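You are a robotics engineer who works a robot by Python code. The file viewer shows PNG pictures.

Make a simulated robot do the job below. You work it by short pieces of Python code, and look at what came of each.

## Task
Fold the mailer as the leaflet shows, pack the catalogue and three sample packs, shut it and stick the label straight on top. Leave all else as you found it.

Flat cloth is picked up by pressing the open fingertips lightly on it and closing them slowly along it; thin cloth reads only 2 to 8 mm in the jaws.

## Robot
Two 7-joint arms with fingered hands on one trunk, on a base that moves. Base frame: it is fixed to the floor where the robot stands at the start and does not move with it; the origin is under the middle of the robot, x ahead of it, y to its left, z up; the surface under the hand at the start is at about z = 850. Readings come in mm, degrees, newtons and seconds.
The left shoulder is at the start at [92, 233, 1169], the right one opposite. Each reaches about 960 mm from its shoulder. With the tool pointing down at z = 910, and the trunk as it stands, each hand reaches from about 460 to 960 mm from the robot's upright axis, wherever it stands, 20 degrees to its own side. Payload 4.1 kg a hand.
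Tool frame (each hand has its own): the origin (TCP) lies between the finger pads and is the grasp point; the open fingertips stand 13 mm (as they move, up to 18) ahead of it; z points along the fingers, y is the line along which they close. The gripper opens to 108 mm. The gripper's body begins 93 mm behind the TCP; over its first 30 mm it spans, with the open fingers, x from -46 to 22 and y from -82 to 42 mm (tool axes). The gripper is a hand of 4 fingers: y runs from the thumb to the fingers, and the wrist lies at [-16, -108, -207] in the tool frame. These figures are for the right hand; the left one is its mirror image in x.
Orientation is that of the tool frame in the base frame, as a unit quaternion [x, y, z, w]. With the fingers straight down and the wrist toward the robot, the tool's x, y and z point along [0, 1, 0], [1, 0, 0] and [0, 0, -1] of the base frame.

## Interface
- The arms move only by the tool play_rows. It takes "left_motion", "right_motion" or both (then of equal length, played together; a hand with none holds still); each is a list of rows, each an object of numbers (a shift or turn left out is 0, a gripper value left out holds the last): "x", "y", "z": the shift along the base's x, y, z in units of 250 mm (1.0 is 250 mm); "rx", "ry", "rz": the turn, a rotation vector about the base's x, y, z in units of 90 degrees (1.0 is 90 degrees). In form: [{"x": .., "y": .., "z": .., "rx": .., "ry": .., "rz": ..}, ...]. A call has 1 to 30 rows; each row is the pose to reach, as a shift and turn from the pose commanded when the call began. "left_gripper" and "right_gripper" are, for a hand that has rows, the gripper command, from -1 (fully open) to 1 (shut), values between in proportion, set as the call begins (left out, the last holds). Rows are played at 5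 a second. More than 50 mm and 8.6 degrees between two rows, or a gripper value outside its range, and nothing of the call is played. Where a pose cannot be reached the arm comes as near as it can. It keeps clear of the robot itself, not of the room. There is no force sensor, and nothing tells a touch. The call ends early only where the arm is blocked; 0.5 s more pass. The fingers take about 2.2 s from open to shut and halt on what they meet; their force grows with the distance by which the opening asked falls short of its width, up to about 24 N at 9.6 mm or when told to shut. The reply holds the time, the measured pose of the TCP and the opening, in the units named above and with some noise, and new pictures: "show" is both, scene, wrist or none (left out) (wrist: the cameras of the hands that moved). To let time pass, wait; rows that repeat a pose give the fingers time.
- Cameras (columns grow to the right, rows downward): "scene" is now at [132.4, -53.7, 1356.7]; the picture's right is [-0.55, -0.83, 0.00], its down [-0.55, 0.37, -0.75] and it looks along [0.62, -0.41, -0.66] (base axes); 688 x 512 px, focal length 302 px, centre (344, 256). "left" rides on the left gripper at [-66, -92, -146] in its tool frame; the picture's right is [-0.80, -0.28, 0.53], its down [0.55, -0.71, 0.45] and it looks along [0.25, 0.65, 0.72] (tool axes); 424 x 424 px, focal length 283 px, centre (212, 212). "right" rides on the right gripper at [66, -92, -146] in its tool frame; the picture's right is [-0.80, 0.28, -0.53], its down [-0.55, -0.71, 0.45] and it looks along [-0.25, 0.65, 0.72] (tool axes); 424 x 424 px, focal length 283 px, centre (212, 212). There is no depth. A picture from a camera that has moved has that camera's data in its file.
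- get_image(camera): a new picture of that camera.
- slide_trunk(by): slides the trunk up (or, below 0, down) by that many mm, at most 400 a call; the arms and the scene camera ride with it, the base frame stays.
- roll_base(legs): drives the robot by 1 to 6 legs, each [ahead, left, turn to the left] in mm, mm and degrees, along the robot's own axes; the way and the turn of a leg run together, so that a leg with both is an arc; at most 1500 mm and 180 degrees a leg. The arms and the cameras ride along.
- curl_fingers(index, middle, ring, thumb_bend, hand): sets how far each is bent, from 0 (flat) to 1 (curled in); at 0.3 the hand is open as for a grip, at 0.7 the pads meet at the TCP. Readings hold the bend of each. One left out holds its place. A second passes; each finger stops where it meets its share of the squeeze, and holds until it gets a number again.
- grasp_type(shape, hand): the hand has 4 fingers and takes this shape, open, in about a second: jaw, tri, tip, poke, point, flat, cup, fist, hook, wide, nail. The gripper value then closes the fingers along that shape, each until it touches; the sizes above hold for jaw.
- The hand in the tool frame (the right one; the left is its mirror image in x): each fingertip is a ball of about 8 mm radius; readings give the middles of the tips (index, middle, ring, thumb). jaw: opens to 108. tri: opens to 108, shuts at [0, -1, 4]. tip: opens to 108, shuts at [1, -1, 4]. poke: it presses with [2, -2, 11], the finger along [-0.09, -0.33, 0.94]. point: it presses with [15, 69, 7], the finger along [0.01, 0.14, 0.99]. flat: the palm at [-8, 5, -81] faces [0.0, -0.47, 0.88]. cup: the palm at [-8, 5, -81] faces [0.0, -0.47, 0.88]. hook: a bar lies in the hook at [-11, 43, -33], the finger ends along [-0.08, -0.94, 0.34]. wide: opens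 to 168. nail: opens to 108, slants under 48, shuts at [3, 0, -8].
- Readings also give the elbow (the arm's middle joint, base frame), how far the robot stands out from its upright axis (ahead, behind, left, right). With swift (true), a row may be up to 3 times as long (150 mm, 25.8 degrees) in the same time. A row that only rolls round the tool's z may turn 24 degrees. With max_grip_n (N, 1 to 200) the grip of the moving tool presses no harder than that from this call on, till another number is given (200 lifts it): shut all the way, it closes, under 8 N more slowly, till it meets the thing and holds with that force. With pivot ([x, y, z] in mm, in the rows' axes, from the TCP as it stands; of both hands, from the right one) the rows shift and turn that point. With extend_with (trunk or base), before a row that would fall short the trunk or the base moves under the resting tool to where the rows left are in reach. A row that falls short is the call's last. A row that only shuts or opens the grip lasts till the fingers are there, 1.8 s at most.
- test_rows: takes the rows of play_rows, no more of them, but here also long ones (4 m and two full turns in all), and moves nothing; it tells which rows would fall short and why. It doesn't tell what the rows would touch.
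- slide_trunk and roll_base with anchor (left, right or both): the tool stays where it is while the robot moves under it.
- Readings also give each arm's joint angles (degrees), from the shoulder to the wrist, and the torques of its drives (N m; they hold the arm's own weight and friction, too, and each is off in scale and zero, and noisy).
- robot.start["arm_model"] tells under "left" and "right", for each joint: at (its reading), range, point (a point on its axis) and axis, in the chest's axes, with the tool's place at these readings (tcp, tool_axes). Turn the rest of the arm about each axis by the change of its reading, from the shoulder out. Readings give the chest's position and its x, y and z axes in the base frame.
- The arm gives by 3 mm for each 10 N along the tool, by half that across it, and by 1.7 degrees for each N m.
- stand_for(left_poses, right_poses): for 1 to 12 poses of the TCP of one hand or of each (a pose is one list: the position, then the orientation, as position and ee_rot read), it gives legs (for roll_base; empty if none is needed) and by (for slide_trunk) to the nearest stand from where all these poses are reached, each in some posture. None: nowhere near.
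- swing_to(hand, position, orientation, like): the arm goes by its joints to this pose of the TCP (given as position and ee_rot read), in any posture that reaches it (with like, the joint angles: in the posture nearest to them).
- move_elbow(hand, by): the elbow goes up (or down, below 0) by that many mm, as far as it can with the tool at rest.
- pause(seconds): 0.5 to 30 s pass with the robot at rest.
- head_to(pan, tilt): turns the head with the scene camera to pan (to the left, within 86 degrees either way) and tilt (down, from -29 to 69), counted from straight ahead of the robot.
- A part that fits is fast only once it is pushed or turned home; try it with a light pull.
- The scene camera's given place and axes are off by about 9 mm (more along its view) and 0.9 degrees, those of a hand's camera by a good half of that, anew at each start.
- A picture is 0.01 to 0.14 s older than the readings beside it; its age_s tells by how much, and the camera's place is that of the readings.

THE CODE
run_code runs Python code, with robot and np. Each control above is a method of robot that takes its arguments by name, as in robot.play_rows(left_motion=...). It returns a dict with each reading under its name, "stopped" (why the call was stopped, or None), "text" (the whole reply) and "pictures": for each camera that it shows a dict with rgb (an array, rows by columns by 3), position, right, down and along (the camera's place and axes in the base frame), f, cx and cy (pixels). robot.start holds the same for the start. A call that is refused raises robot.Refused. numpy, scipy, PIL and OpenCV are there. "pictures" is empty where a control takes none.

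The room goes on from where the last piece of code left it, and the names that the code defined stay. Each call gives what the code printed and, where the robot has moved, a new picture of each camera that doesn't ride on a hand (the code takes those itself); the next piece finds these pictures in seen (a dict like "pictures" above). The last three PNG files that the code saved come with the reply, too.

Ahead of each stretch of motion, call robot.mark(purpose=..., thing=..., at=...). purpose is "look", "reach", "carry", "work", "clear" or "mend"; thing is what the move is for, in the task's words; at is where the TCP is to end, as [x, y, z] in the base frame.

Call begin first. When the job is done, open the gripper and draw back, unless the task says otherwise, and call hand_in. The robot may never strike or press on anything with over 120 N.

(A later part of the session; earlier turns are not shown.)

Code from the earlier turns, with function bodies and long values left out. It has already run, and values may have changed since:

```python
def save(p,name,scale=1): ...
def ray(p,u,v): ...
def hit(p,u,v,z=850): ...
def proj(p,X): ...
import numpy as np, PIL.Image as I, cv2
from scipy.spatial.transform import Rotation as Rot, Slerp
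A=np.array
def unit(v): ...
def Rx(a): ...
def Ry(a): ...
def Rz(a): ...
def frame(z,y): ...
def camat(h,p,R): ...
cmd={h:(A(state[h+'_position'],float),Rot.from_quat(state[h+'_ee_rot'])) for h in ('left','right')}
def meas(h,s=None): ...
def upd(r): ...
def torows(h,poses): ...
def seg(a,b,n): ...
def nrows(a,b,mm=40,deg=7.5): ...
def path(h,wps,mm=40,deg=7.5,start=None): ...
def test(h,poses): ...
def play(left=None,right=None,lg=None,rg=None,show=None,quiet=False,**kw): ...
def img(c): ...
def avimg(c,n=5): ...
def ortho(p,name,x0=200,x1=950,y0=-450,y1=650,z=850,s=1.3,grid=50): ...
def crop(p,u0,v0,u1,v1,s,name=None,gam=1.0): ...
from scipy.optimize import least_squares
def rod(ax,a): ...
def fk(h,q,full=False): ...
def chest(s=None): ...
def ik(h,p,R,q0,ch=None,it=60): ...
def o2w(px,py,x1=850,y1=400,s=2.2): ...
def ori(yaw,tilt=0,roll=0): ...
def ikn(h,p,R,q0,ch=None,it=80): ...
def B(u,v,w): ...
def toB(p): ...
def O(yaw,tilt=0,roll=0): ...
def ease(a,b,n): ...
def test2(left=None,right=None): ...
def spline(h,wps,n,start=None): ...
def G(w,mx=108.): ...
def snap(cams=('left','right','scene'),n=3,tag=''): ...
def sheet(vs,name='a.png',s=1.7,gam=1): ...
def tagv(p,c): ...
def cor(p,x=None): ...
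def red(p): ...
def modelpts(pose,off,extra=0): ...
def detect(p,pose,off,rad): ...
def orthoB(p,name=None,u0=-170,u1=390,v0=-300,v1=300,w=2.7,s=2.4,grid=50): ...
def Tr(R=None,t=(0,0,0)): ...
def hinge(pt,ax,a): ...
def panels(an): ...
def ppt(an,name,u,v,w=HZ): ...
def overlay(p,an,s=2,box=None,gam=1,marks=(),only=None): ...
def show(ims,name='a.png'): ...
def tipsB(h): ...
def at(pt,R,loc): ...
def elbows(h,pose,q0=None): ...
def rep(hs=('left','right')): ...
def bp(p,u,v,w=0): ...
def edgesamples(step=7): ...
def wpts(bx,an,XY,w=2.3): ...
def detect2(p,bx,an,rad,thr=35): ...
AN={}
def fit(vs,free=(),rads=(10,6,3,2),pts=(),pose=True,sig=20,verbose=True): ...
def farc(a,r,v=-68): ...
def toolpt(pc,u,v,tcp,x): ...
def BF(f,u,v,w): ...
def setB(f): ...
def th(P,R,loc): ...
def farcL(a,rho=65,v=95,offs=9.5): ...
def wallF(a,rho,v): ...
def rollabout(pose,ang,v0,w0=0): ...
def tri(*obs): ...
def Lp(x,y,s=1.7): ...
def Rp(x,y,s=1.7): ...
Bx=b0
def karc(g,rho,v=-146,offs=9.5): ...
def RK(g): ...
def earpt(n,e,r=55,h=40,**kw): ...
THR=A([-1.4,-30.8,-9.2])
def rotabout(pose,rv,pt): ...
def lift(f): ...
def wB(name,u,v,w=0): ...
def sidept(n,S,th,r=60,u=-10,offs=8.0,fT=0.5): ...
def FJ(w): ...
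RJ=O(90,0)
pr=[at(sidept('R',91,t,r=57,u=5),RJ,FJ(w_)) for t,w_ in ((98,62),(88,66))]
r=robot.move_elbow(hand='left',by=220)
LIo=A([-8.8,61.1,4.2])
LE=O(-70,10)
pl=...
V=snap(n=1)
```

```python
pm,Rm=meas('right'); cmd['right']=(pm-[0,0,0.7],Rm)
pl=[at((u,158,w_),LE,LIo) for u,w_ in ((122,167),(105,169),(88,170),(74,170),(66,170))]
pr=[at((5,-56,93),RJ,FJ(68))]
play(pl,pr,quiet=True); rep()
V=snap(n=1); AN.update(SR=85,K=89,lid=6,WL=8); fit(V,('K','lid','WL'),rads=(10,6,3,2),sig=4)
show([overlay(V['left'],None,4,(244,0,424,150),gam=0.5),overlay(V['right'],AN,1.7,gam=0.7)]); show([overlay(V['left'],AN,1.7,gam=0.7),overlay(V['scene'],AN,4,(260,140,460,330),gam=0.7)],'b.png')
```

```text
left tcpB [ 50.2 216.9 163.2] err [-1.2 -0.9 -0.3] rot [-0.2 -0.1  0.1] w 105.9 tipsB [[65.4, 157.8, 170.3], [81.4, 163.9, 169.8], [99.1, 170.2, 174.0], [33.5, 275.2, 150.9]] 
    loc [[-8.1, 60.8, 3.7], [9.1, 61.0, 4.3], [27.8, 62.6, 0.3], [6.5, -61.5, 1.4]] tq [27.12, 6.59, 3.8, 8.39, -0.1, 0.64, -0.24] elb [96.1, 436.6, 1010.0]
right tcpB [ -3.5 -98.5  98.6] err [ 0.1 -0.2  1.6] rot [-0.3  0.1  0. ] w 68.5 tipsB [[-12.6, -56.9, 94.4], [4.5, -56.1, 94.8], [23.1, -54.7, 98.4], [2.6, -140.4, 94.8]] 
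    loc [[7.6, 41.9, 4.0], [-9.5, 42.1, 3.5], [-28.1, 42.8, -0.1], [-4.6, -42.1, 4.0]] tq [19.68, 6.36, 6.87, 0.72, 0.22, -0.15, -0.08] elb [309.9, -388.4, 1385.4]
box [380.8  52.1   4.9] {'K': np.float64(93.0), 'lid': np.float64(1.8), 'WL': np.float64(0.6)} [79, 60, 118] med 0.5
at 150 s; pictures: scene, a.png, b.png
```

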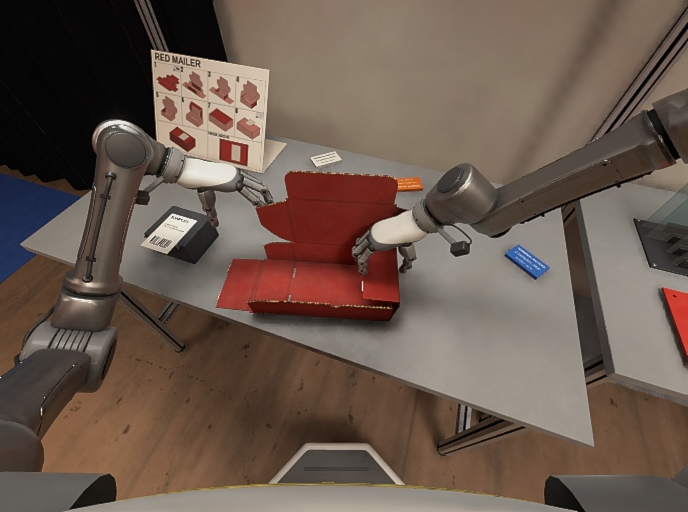

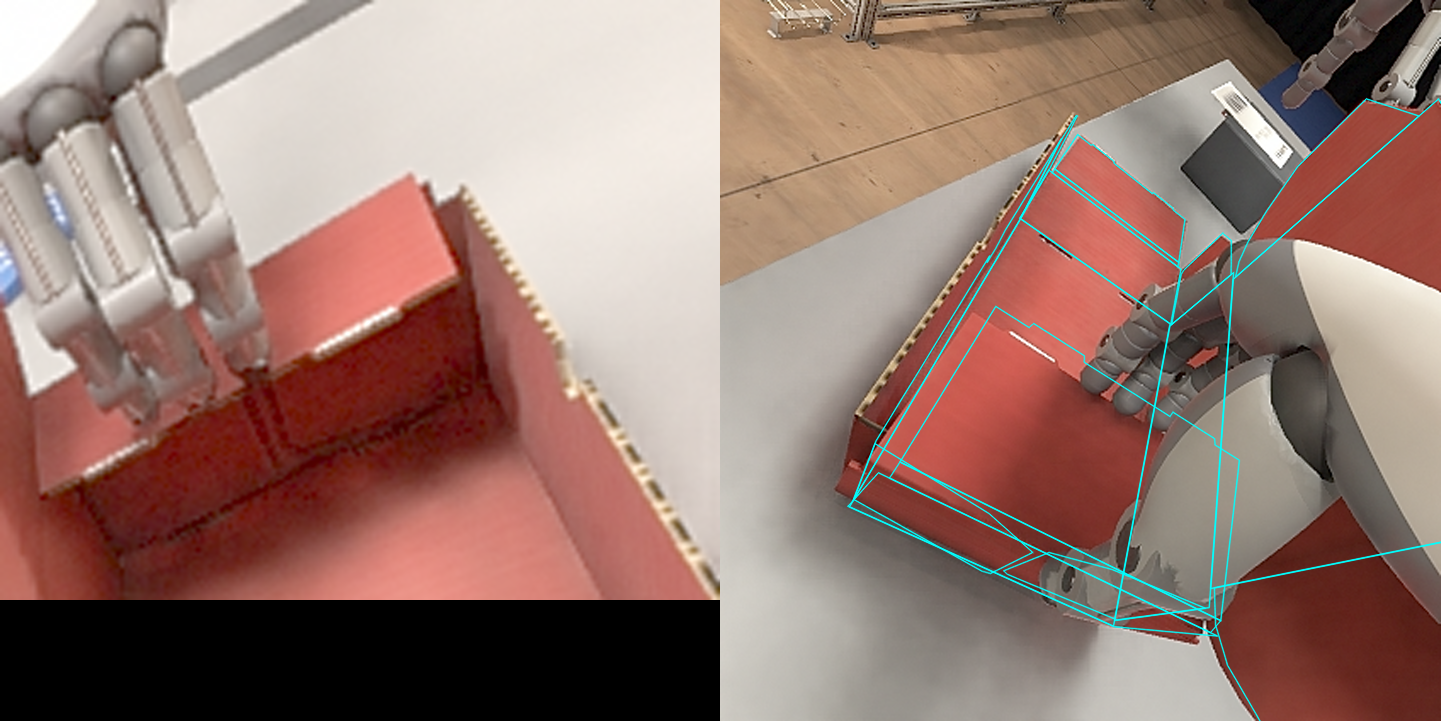

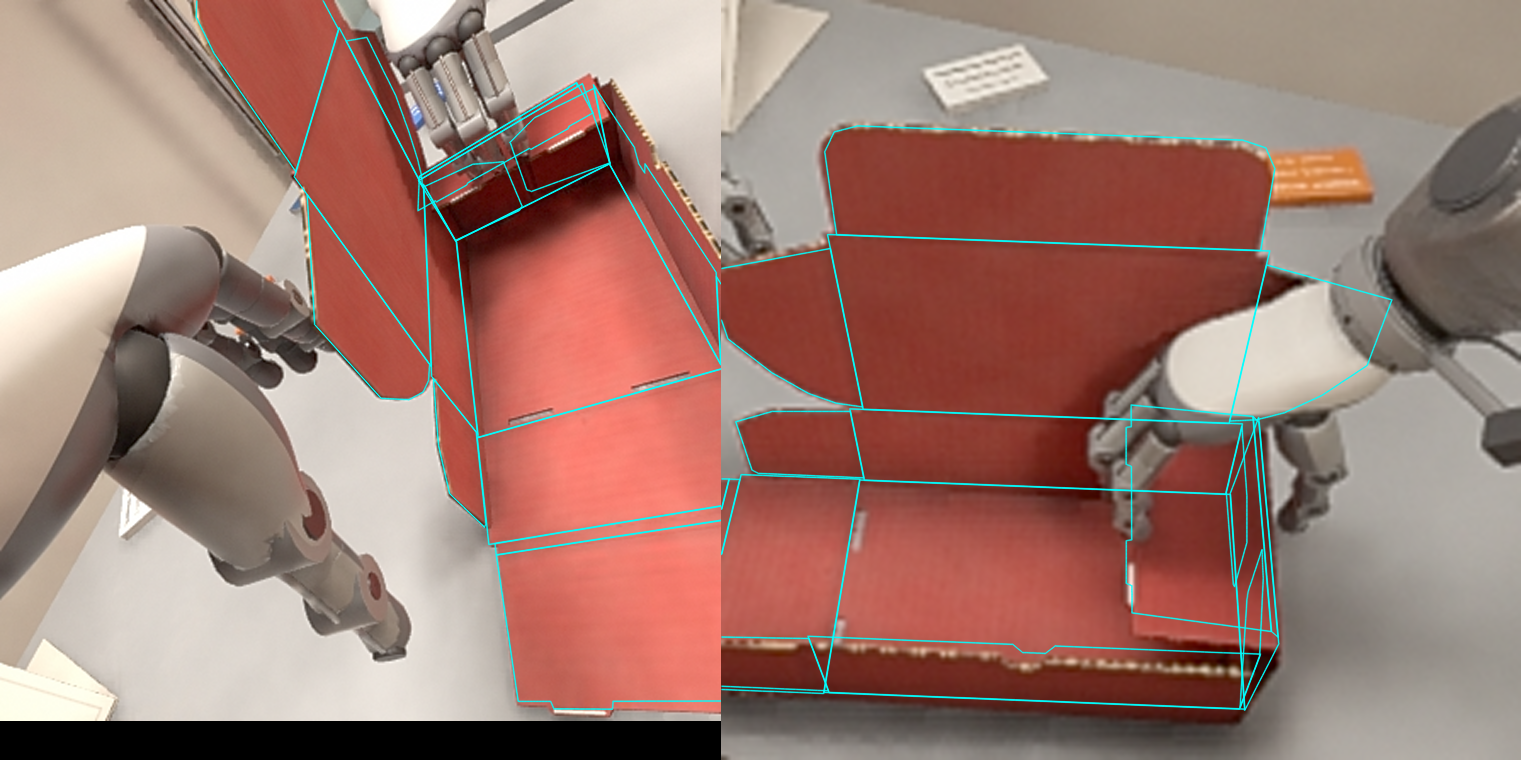

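```python
def big(p,name,s=3,gam=0.7,an=None,box=None):
    o=overlay(p,an,s,box,gam=gam); I.fromarray(o).save(name)
V=snap(n=2)
big(V['left'],'a.png',3); big(V['right'],'b.png',3); big(V['scene'],'c.png',5,box=(200,160,440,340))
```

```text
at 150 s; pictures: a.png, b.png, c.png
```

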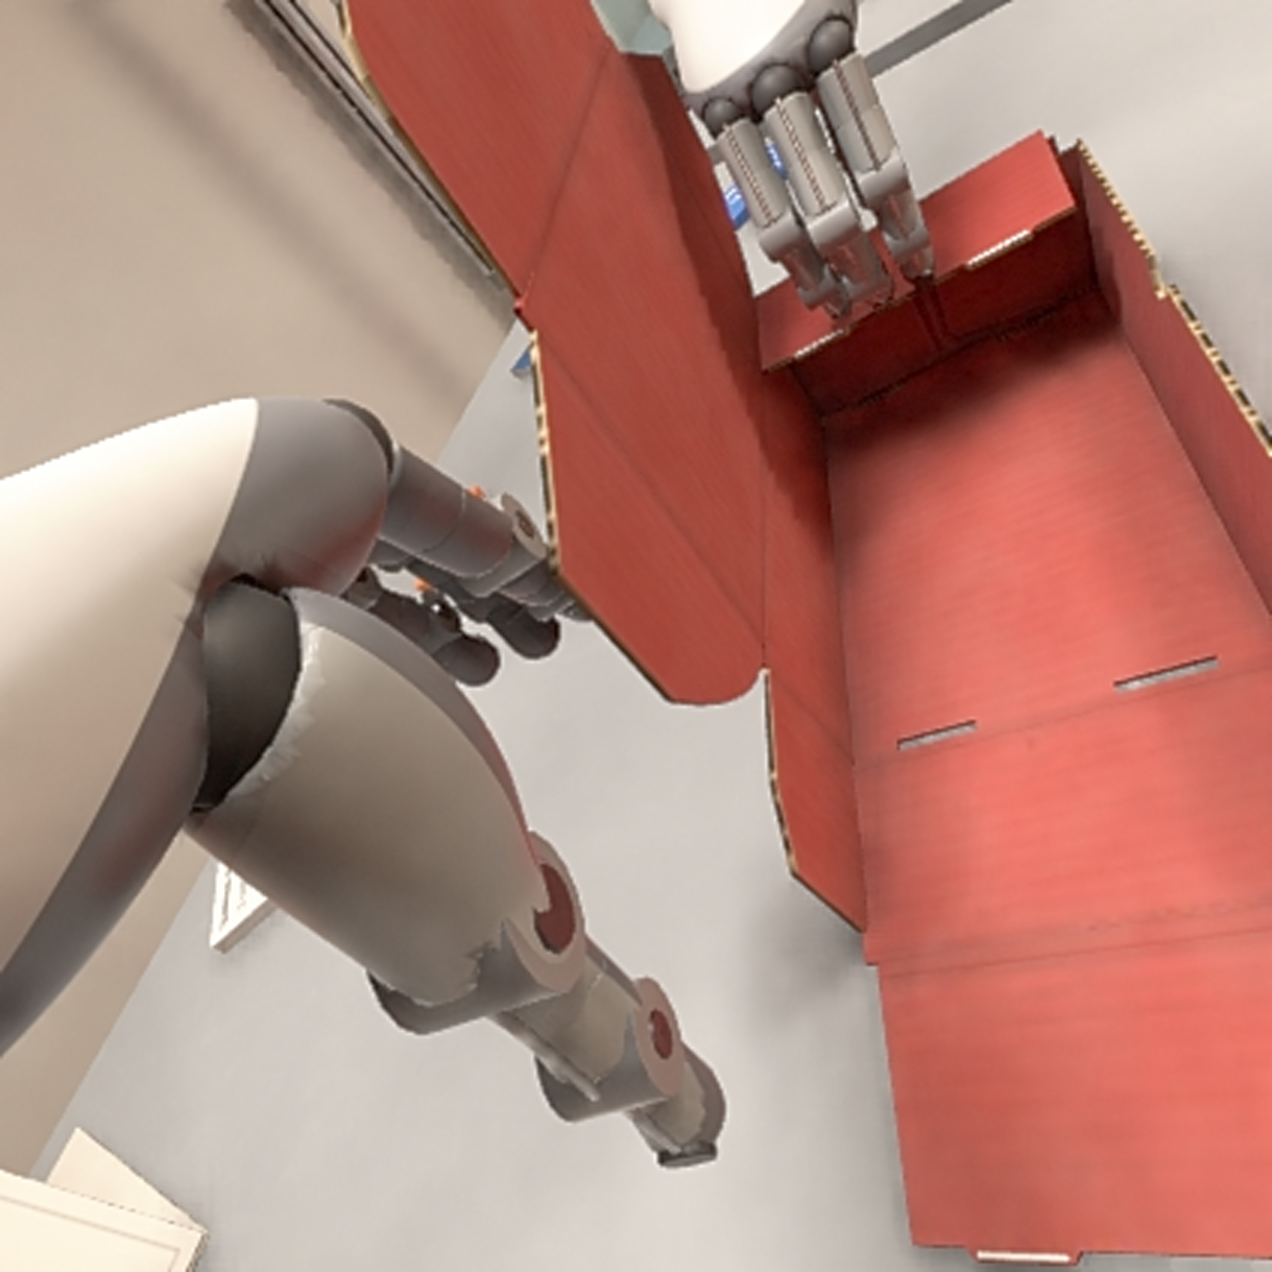

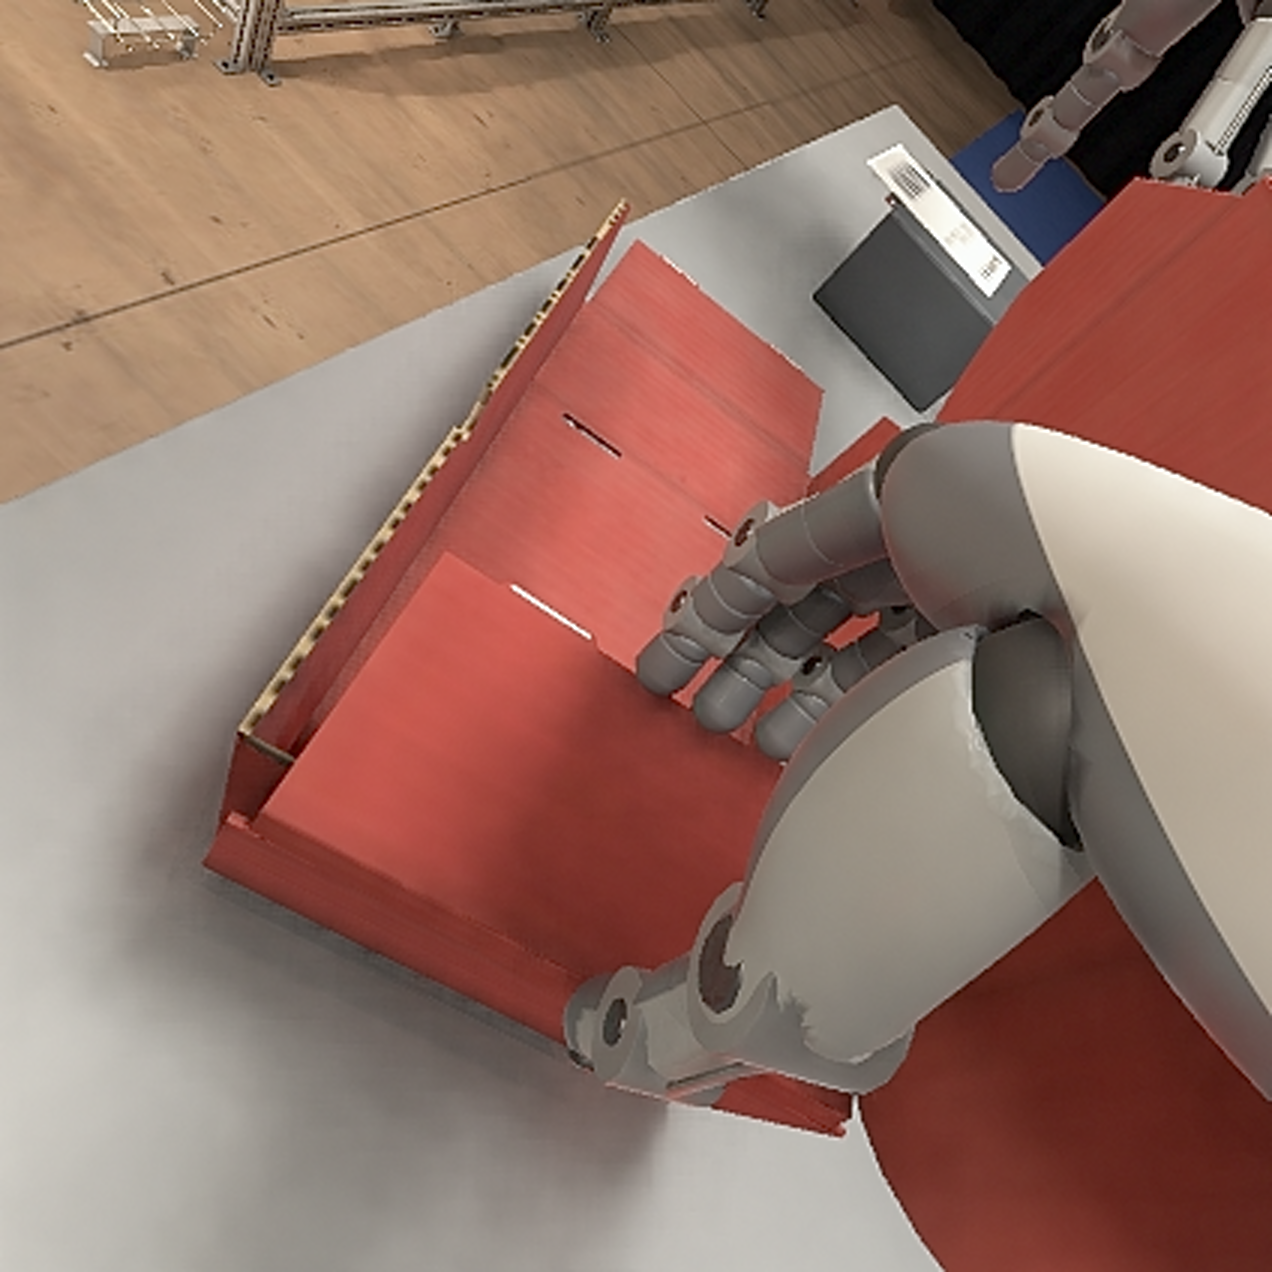

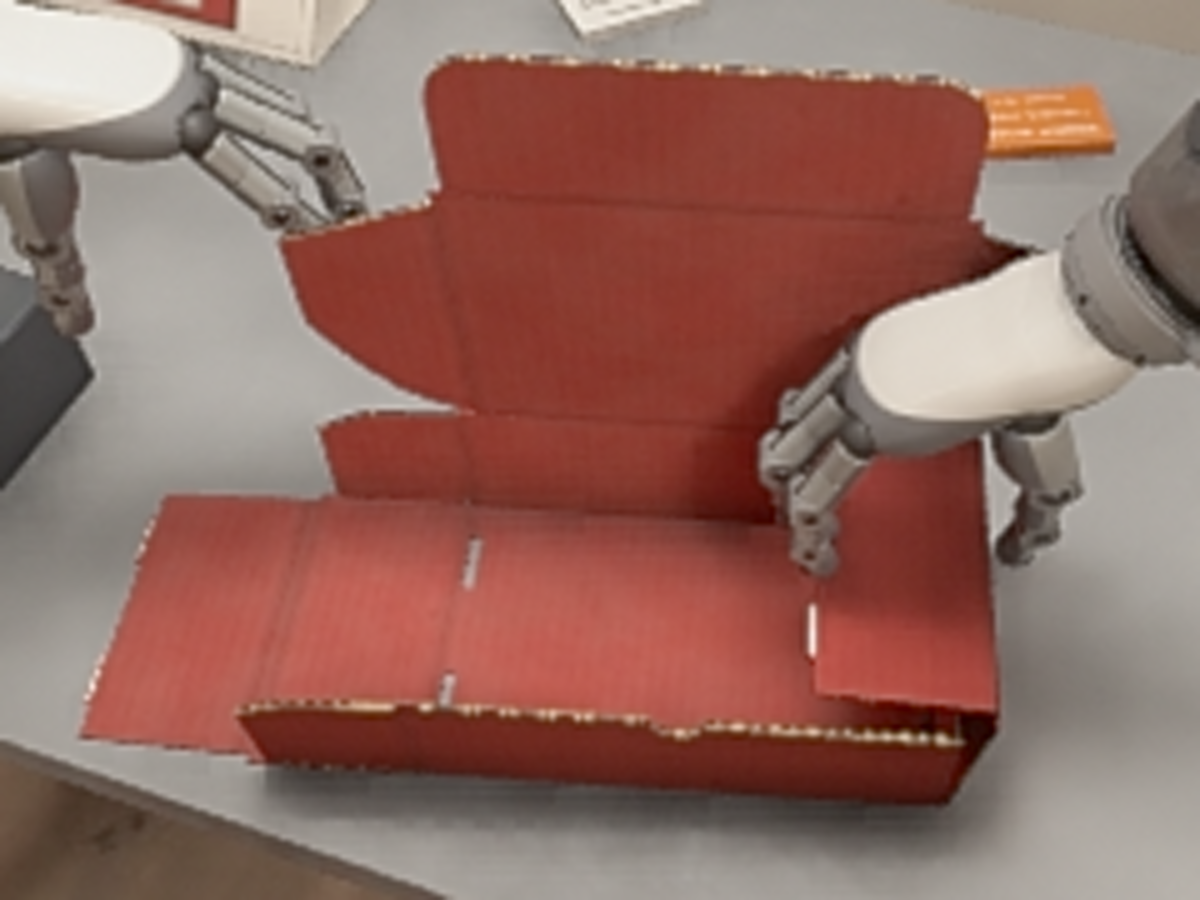

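```python
def pfit(obs,free,sig=15,pose=True):
    x=np.r_[Bx['o'][:2],Bx['yaw'],[AN.get(k,0) for k in free]]; x0=x.copy(); mk=lambda x:{**AN,**dict(zip(free,x[3:]))}
    def res(y):
        an=mk(y); R=Rz(y[2])*Rot.from_rotvec(np.radians([an.get('rx',0),an.get('ry',0),0])); out=[]
        for p,name,uv,px in obs: out.append(proj(cor(p),R.apply(ppt(an,name,*uv))+[y[0],y[1],851+an.get('dz',0)])-px)
        out.append((y-x0)/np.r_[([30,30,15] if pose else [.01]*3),[sig]*len(free)]); return np.concatenate(out)
    sol=least_squares(res,x,loss='soft_l1'); x=sol.x; setB(x[:3]); AN.update(mk(x))
    print('box',x[:3].round(1).tolist(),{k:round(float(AN[k]),1) for k in free},'res',np.linalg.norm(sol.fun[:2*len(obs)].reshape(-1,2),axis=1).round(1).tolist())
def ob(c,s,lst,o=(0,0)): return [(V[c],n,uv,A(px)/s+o) for n,uv,px in lst]
obs=ob('left',3,[('base',(56,113.5),(899,745)),('base',(24,113.5),(976,725)),('base',(-24,113.5),(1116,688)),('base',(-56,113.5),(1217,662)),('IL',(70.5,278.5),(913,1245)),
 ('IR',(-70.5,-278.5),(1075,208)),('IR',(70.5,-278.5),(764,370)),('IR',(-73,-205,0),(1042,132)),('F',(-152.8,-117.5),(1080,143)),('eKL',(135,189.5),(794,870)),('WL',(271,177),(556,568)),('WL',(216,177),(668,699))])
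obs+=ob('right',3,[('IL',(70.5,278.5),(824,391)),('IL',(-70.5,278.5),(638,239)),('base',(-56,113.5),(565,414)),('base',(-24,113.5),(620,456)),('IR',(-70.5,-278.5),(444,552)),('F',(-152.8,-117.5),(240,735)),('SR',(-77,-198),(231,815)),('SR',(77,-198),(843,1135)),('base',(-77,-120.5,0),(203,862)),('eFL',(-135.5,189.5),(627,203))])
obs+=ob('scene',5,[('IL',(70.5,278.5),(165,496)),('IL',(-70.5,278.5),(81,737)),('base',(-77,-120.5,0),(947,803)),('F',(-152.8,-117.5),(961,743)),('IR',(-70.5,-278.5),(817,692)),('lid',(301,109.5),(430,192)),('lid',(301,-109.5),(983,221))],(200,160))
AN.update(K=89,F=80,SR=82); pfit(obs,('F','K','lid','WL','SR','TR','IR','rx','ry','dz')); rep()
```

```text
box [374.7, 54.6, 3.5] {'F': 84.4, 'K': 91.8, 'lid': 1.9, 'WL': 1.9, 'SR': 80.8, 'TR': 43.8, 'IR': 55.0, 'rx': 0.2, 'ry': -0.5, 'dz': -0.3} res [1.2, 0.4, 1.7, 1.3, 1.4, 0.6, 1.2, 1.0, 1.6, 0.9, 1.2, 2.6, 1.6, 1.7, 1.3, 0.3, 2.0, 0.5, 1.9, 1.8, 0.6, 1.9, 0.4, 0.4, 1.2, 0.6, 0.8, 0.2, 0.7]
left tcpB [ 67.6 214.3 163.2] err [-1.2 -0.8 -0.3] rot [-0.2 -0.1  0.1] w 105.9 tipsB [[79.7, 154.5, 170.3], [96.1, 159.8, 169.8], [114.0, 165.1, 174.0], [54.0, 273.4, 150.9]] 
    loc [[-8.1, 60.8, 3.7], [9.1, 61.0, 4.3], [27.8, 62.6, 0.3], [6.5, -61.5, 1.4]] tq [27.12, 6.59, 3.8, 8.39, -0.1, 0.64, -0.24] elb [96.1, 436.6, 1010.0]
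right tcpB [ -2.3 -97.9  98.6] err [ 0.  -0.2  1.6] rot [-0.3  0.1  0. ] w 68.5 tipsB [[-9.2, -55.9, 94.4], [7.9, -55.9, 94.8], [26.5, -55.5, 98.4], [1.6, -140.0, 94.8]] 
    loc [[7.6, 41.9, 4.0], [-9.5, 42.1, 3.5], [-28.1, 42.8, -0.1], [-4.6, -42.1, 4.0]] tq [19.68, 6.36, 6.87, 0.72, 0.22, -0.15, -0.08] elb [309.9, -388.4, 1385.4]
at 150 s; pictures: none, as the robot has not moved
```

```python
for k in ('rx','ry','dz'): AN[k]=0
robot.mark(purpose="work",thing="mailer's right side wall (roll over and seat)",at=B(-3,-117,26).round().tolist())
pr=[at((7,-63,93),O(90,4),FJ(68)),at((7,-65,90),O(90,10),FJ(68)),at((7,-64,84),O(90,10),FJ(68))]
play([(cmd['left'][0]+B(4,0,0)-B(0,0,0),cmd['left'][1])],pr,quiet=True)
pr=[at((7,-62,78),O(90,9),FJ(58)),at((7,-63,70),O(90,7),FJ(52)),at((7,-64,62),O(90,5),FJ(52))]
play(None,pr,rg=G(52),quiet=True); rep(('right',))
V=snap(n=1); AN.update(SR=90,TR=58,IR=62,K=90)
show([overlay(V['left'],None,4,(244,0,424,150),gam=0.5),overlay(V['right'],AN,1.7,gam=0.7)])
```

```text
right tcpB [ -2.8 -99.2  65.8] err [ 0.2 -1.   2.8] rot [-0.1 -0.   0.1] w 31.7 tipsB [[-10.3, -77.3, 63.3], [7.5, -75.8, 63.8], [25.0, -78.9, 67.0], [-1.9, -121.1, 61.8]] 
    loc [[7.5, 21.6, 4.4], [-10.3, 23.2, 4.0], [-27.8, 20.3, 0.6], [-0.9, -22.1, 2.1]] tq [18.37, 9.03, 6.99, 1.54, 0.14, 0.16, -0.09] elb [306.7, -418.1, 1325.8]
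at 153 s; pictures: scene, a.png
```

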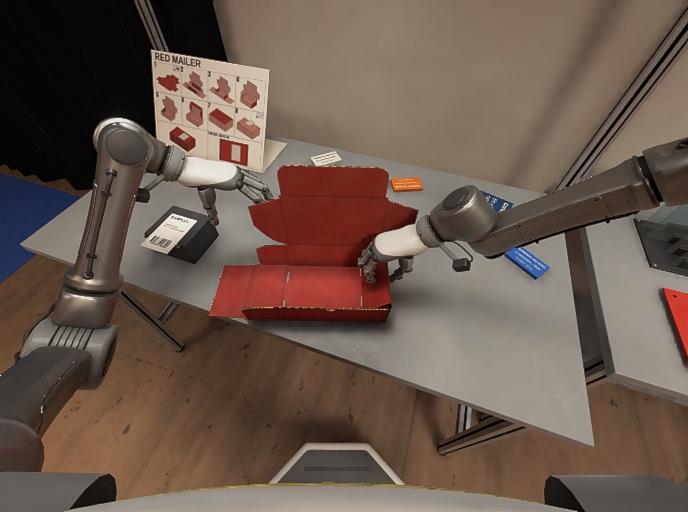

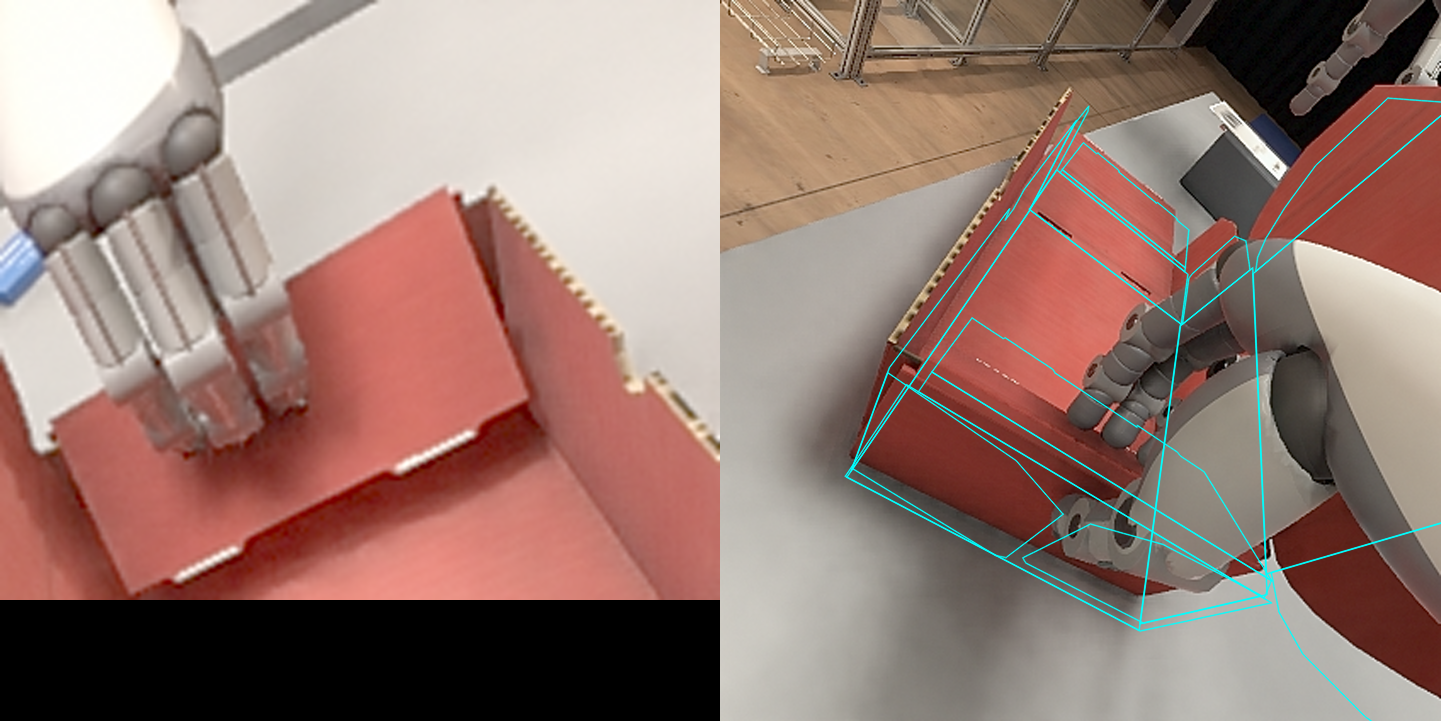

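```python
pr=[(B(-3,-102,55),O(90,3)),(B(-3,-105,43),O(90,1)),(B(-3,-107,32),O(90,0)),(B(-3,-107,27),O(90,0))]
play(None,pr,quiet=True); rep(('right',))
Va=snap(('left',),n=1)
play(None,[cmd['right']],rg=1,quiet=True); rep(('right',))
V=snap(n=1)
show([overlay(Va['left'],None,4,(244,20,424,190),gam=0.5),overlay(V['left'],None,4,(244,20,424,190),gam=0.5)]); show([overlay(V['right'],None,2,gam=0.7),overlay(V['scene'],None,3.5,(200,140,440,340),gam=0.7)],'b.png')
```

```text
right tcpB [  -1.5 -108.1   29.3] err [ 1.5 -1.1  2.3] rot [-0.  -0.1  0.1] w 52.6 tipsB [[-10.8, -73.9, 24.8], [8.3, -72.2, 25.5], [26.1, -72.7, 29.2], [1.7, -143.4, 26.1]] 
    loc [[9.2, 34.2, 4.5], [-9.9, 35.9, 3.8], [-27.7, 35.4, 0.2], [-3.2, -35.3, 3.2]] tq [20.16, 8.65, 6.58, 1.75, 0.1, -0.07, -0.08] elb [321.3, -396.6, 1318.1]
right tcpB [  -2.  -108.2   27.4] err [ 1.  -1.2  0.4] rot [-0.1 -0.1 -0. ] w 48.9 tipsB [[-11.3, -78.8, 23.2], [7.6, -76.9, 23.5], [25.7, -72.8, 27.2], [1.2, -142.6, 24.1]] 
    loc [[9.3, 29.4, 4.1], [-9.6, 31.3, 3.9], [-27.7, 35.4, 0.2], [-3.2, -34.4, 3.4]] tq [21.35, 7.16, 7.38, 2.14, 0.26, 0.08, -0.03] elb [321.3, -396.6, 1318.1]
at 155 s; pictures: scene, a.png, b.png
```

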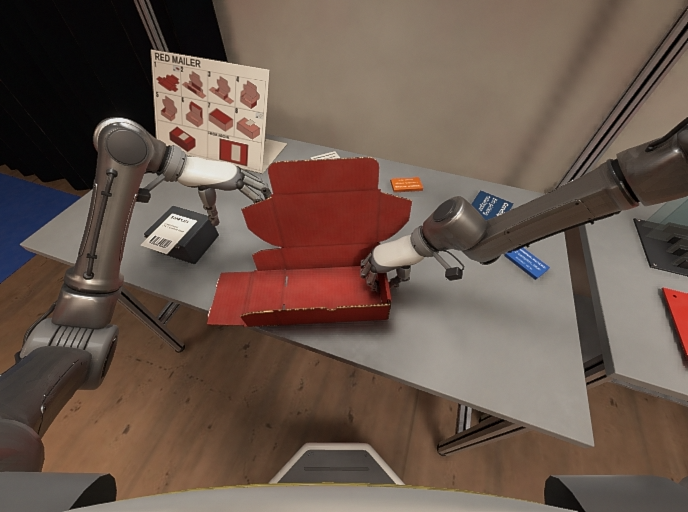

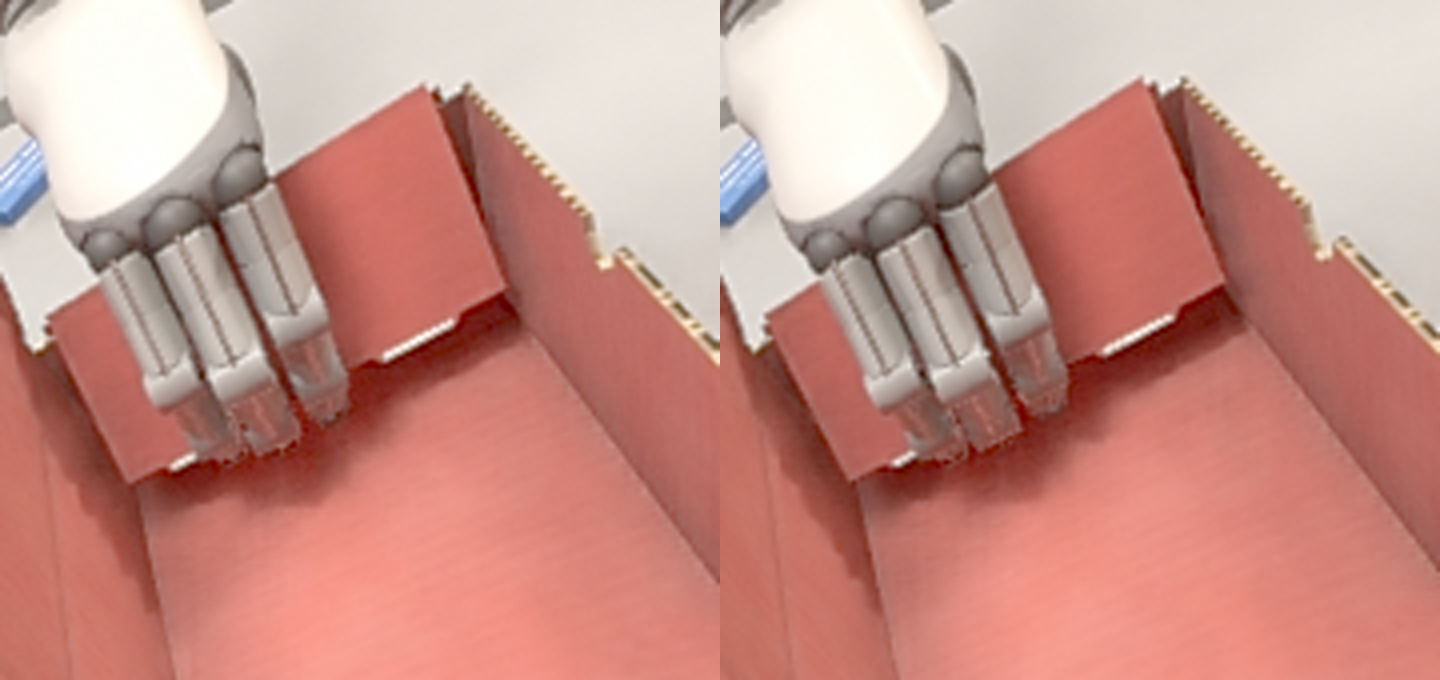

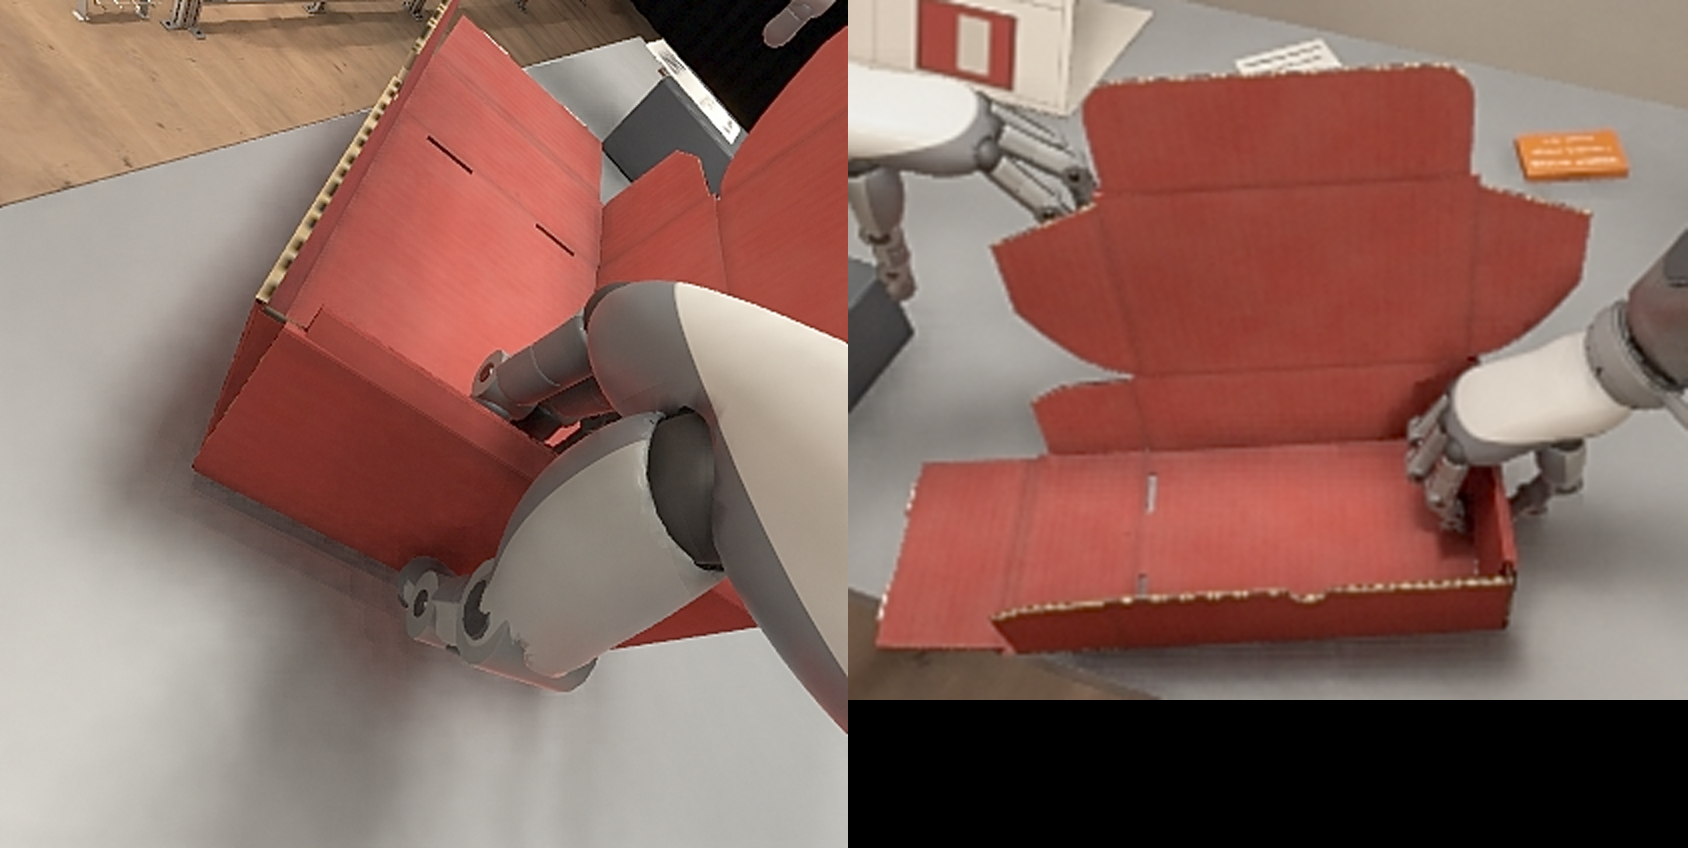

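```python
r=robot.pause(seconds=1); upd(r); rep(('right',)); print(r['right_bend'])
V=snap(n=1)
big(V['left'],'a.png',3); big(V['right'],'b.png',3)
```

```text
right tcpB [  -2.  -108.2   27.5] err [ 1.  -1.2  0.5] rot [-0.1 -0.1  0.1] w 13.6 tipsB [[-11.3, -97.8, 23.7], [6.5, -94.3, 25.1], [24.8, -91.5, 28.5], [-2.3, -116.7, 26.2]] 
    loc [[9.3, 10.4, 3.8], [-8.6, 13.9, 2.4], [-26.9, 16.6, -1.0], [0.3, -8.5, 1.3]] tq [21.15, 7.56, 7.58, 2.0, 0.22, -0.05, 0.02] elb [315.9, -394.5, 1322.4]
[0.68, 0.66, 0.64, 0.65]
at 157 s; pictures: scene, a.png, b.png
```

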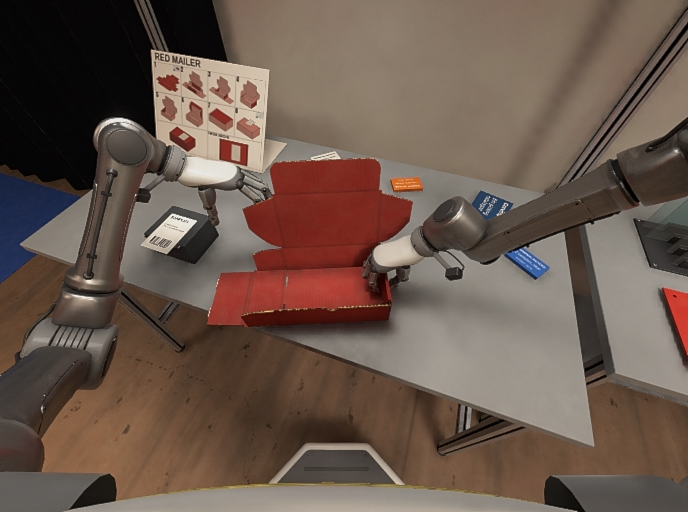

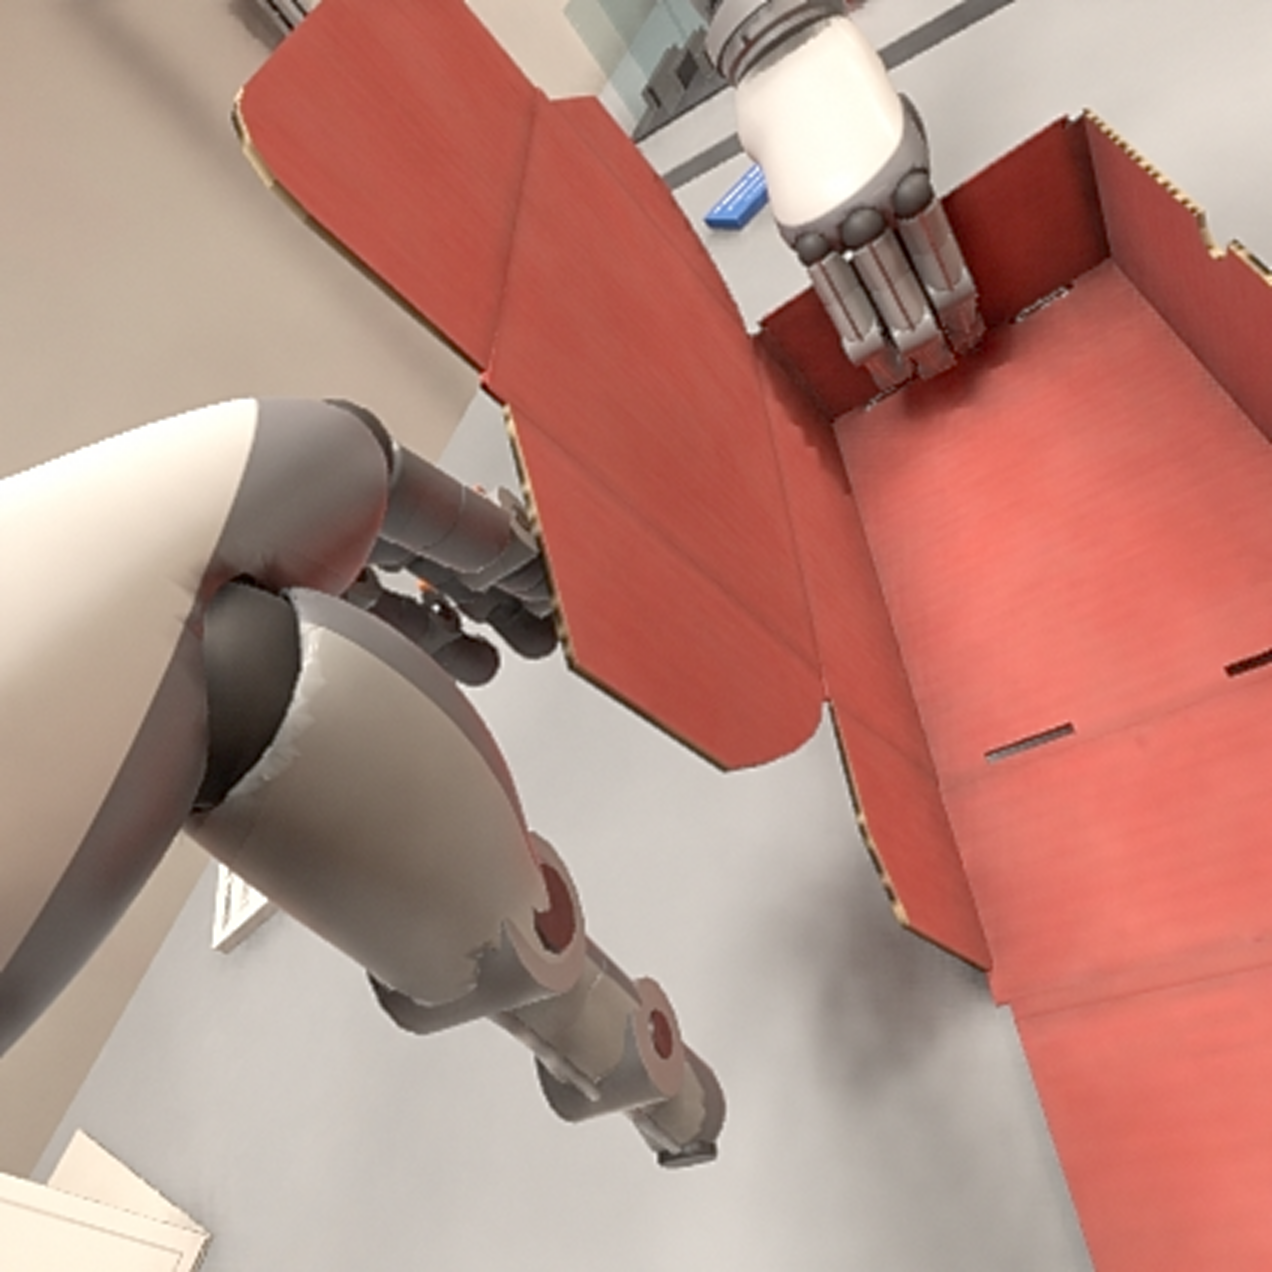

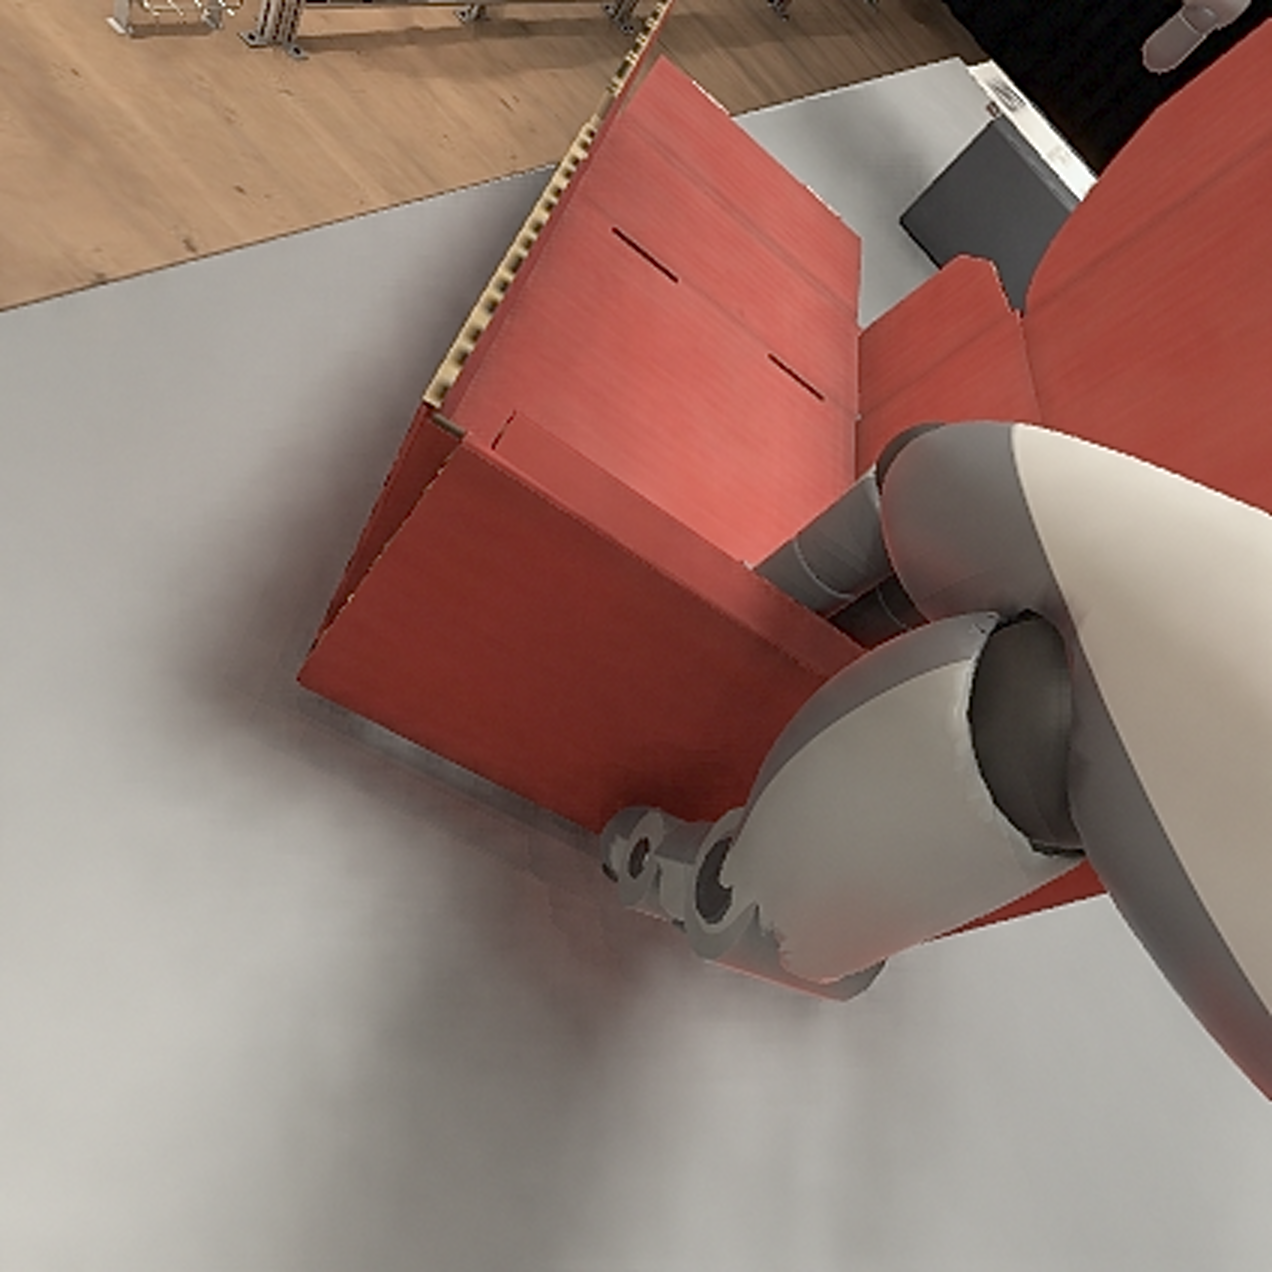

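```python
obs=ob('left',3,[('base',(56,113.5),(987,757)),('base',(24,113.5),(1073,728)),('base',(-24,113.5),(1226,670)),('base',(-24,-112),(1015,322)),('base',(-56,-112),(1072,290)),('F',(-152.8,-117.5),(1087,111)),('SL',(77,198),(997,1005)),('eKL',(135,189.5),(903,925)),('WL',(271,177),(572,667)),('WL',(216,177),(724,770)),('lid',(301,109.5),(484,378)),('lid',(301,-109.5),(535,88))])
obs+=ob('right',3,[('IL',(70.5,278.5),(860,236)),('IL',(-70.5,278.5),(663,56)),('base',(-56,113.5),(613,229)),('base',(-24,113.5),(678,281)),('base',(24,113.5),(769,354)),('base',(56,113.5),(824,399)),('F',(-152.8,-117.5),(427,402)),('SR',(-77,-198,0),(462,441)),('base',(-77,-121.5,0),(298,680))])
AN.update(SR=90,TR=90,IR=90,K=88); pfit(obs,('F','K','lid','WL','SR','rx','ry','dz')); rep()
show([overlay(V['left'],AN,1.7),overlay(V['right'],AN,1.7)])
```

```text
box [356.1, 65.2, 9.3] {'F': 84.6, 'K': 84.4, 'lid': 1.8, 'WL': 0.3, 'SR': 90.4, 'rx': -1.6, 'ry': 2.0, 'dz': 8.8} res [0.2, 1.4, 0.6, 2.0, 1.5, 1.5, 1.6, 0.3, 3.7, 1.0, 0.4, 1.4, 3.5, 3.5, 1.2, 1.2, 1.0, 1.2, 0.2, 0.3, 1.1]
left tcpB [109.5 193.3 164.1] err [-1.4  0.1  0.6] rot [-0.2 -0.  -0. ] w 104.8 tipsB [[115.4, 132.6, 171.2], [132.2, 136.2, 170.6], [150.6, 139.6, 174.8], [102.0, 253.5, 151.9]] 
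    loc [[-8.1, 60.8, 3.7], [9.1, 61.0, 4.3], [27.8, 62.6, 0.3], [6.5, -61.5, 1.4]] tq [28.19, 7.23, 4.11, 8.31, -0.3, 0.84, -0.32] elb [102.8, 435.6, 1013.4]
right tcpB [   3.7 -120.8   27.5] err [ 0.8 -1.3  0.5] rot [-0.1 -0.1  0.1] w 13.6 tipsB [[-4.5, -109.6, 23.7], [13.6, -107.9, 25.1], [32.1, -107.0, 28.5], [2.5, -129.3, 26.2]] 
    loc [[9.3, 10.4, 3.8], [-8.6, 13.9, 2.4], [-26.9, 16.6, -1.0], [0.3, -8.5, 1.3]] tq [21.15, 7.56, 7.58, 2.0, 0.22, -0.05, 0.02] elb [315.9, -394.5, 1322.4]
at 157 s; pictures: a.png
```

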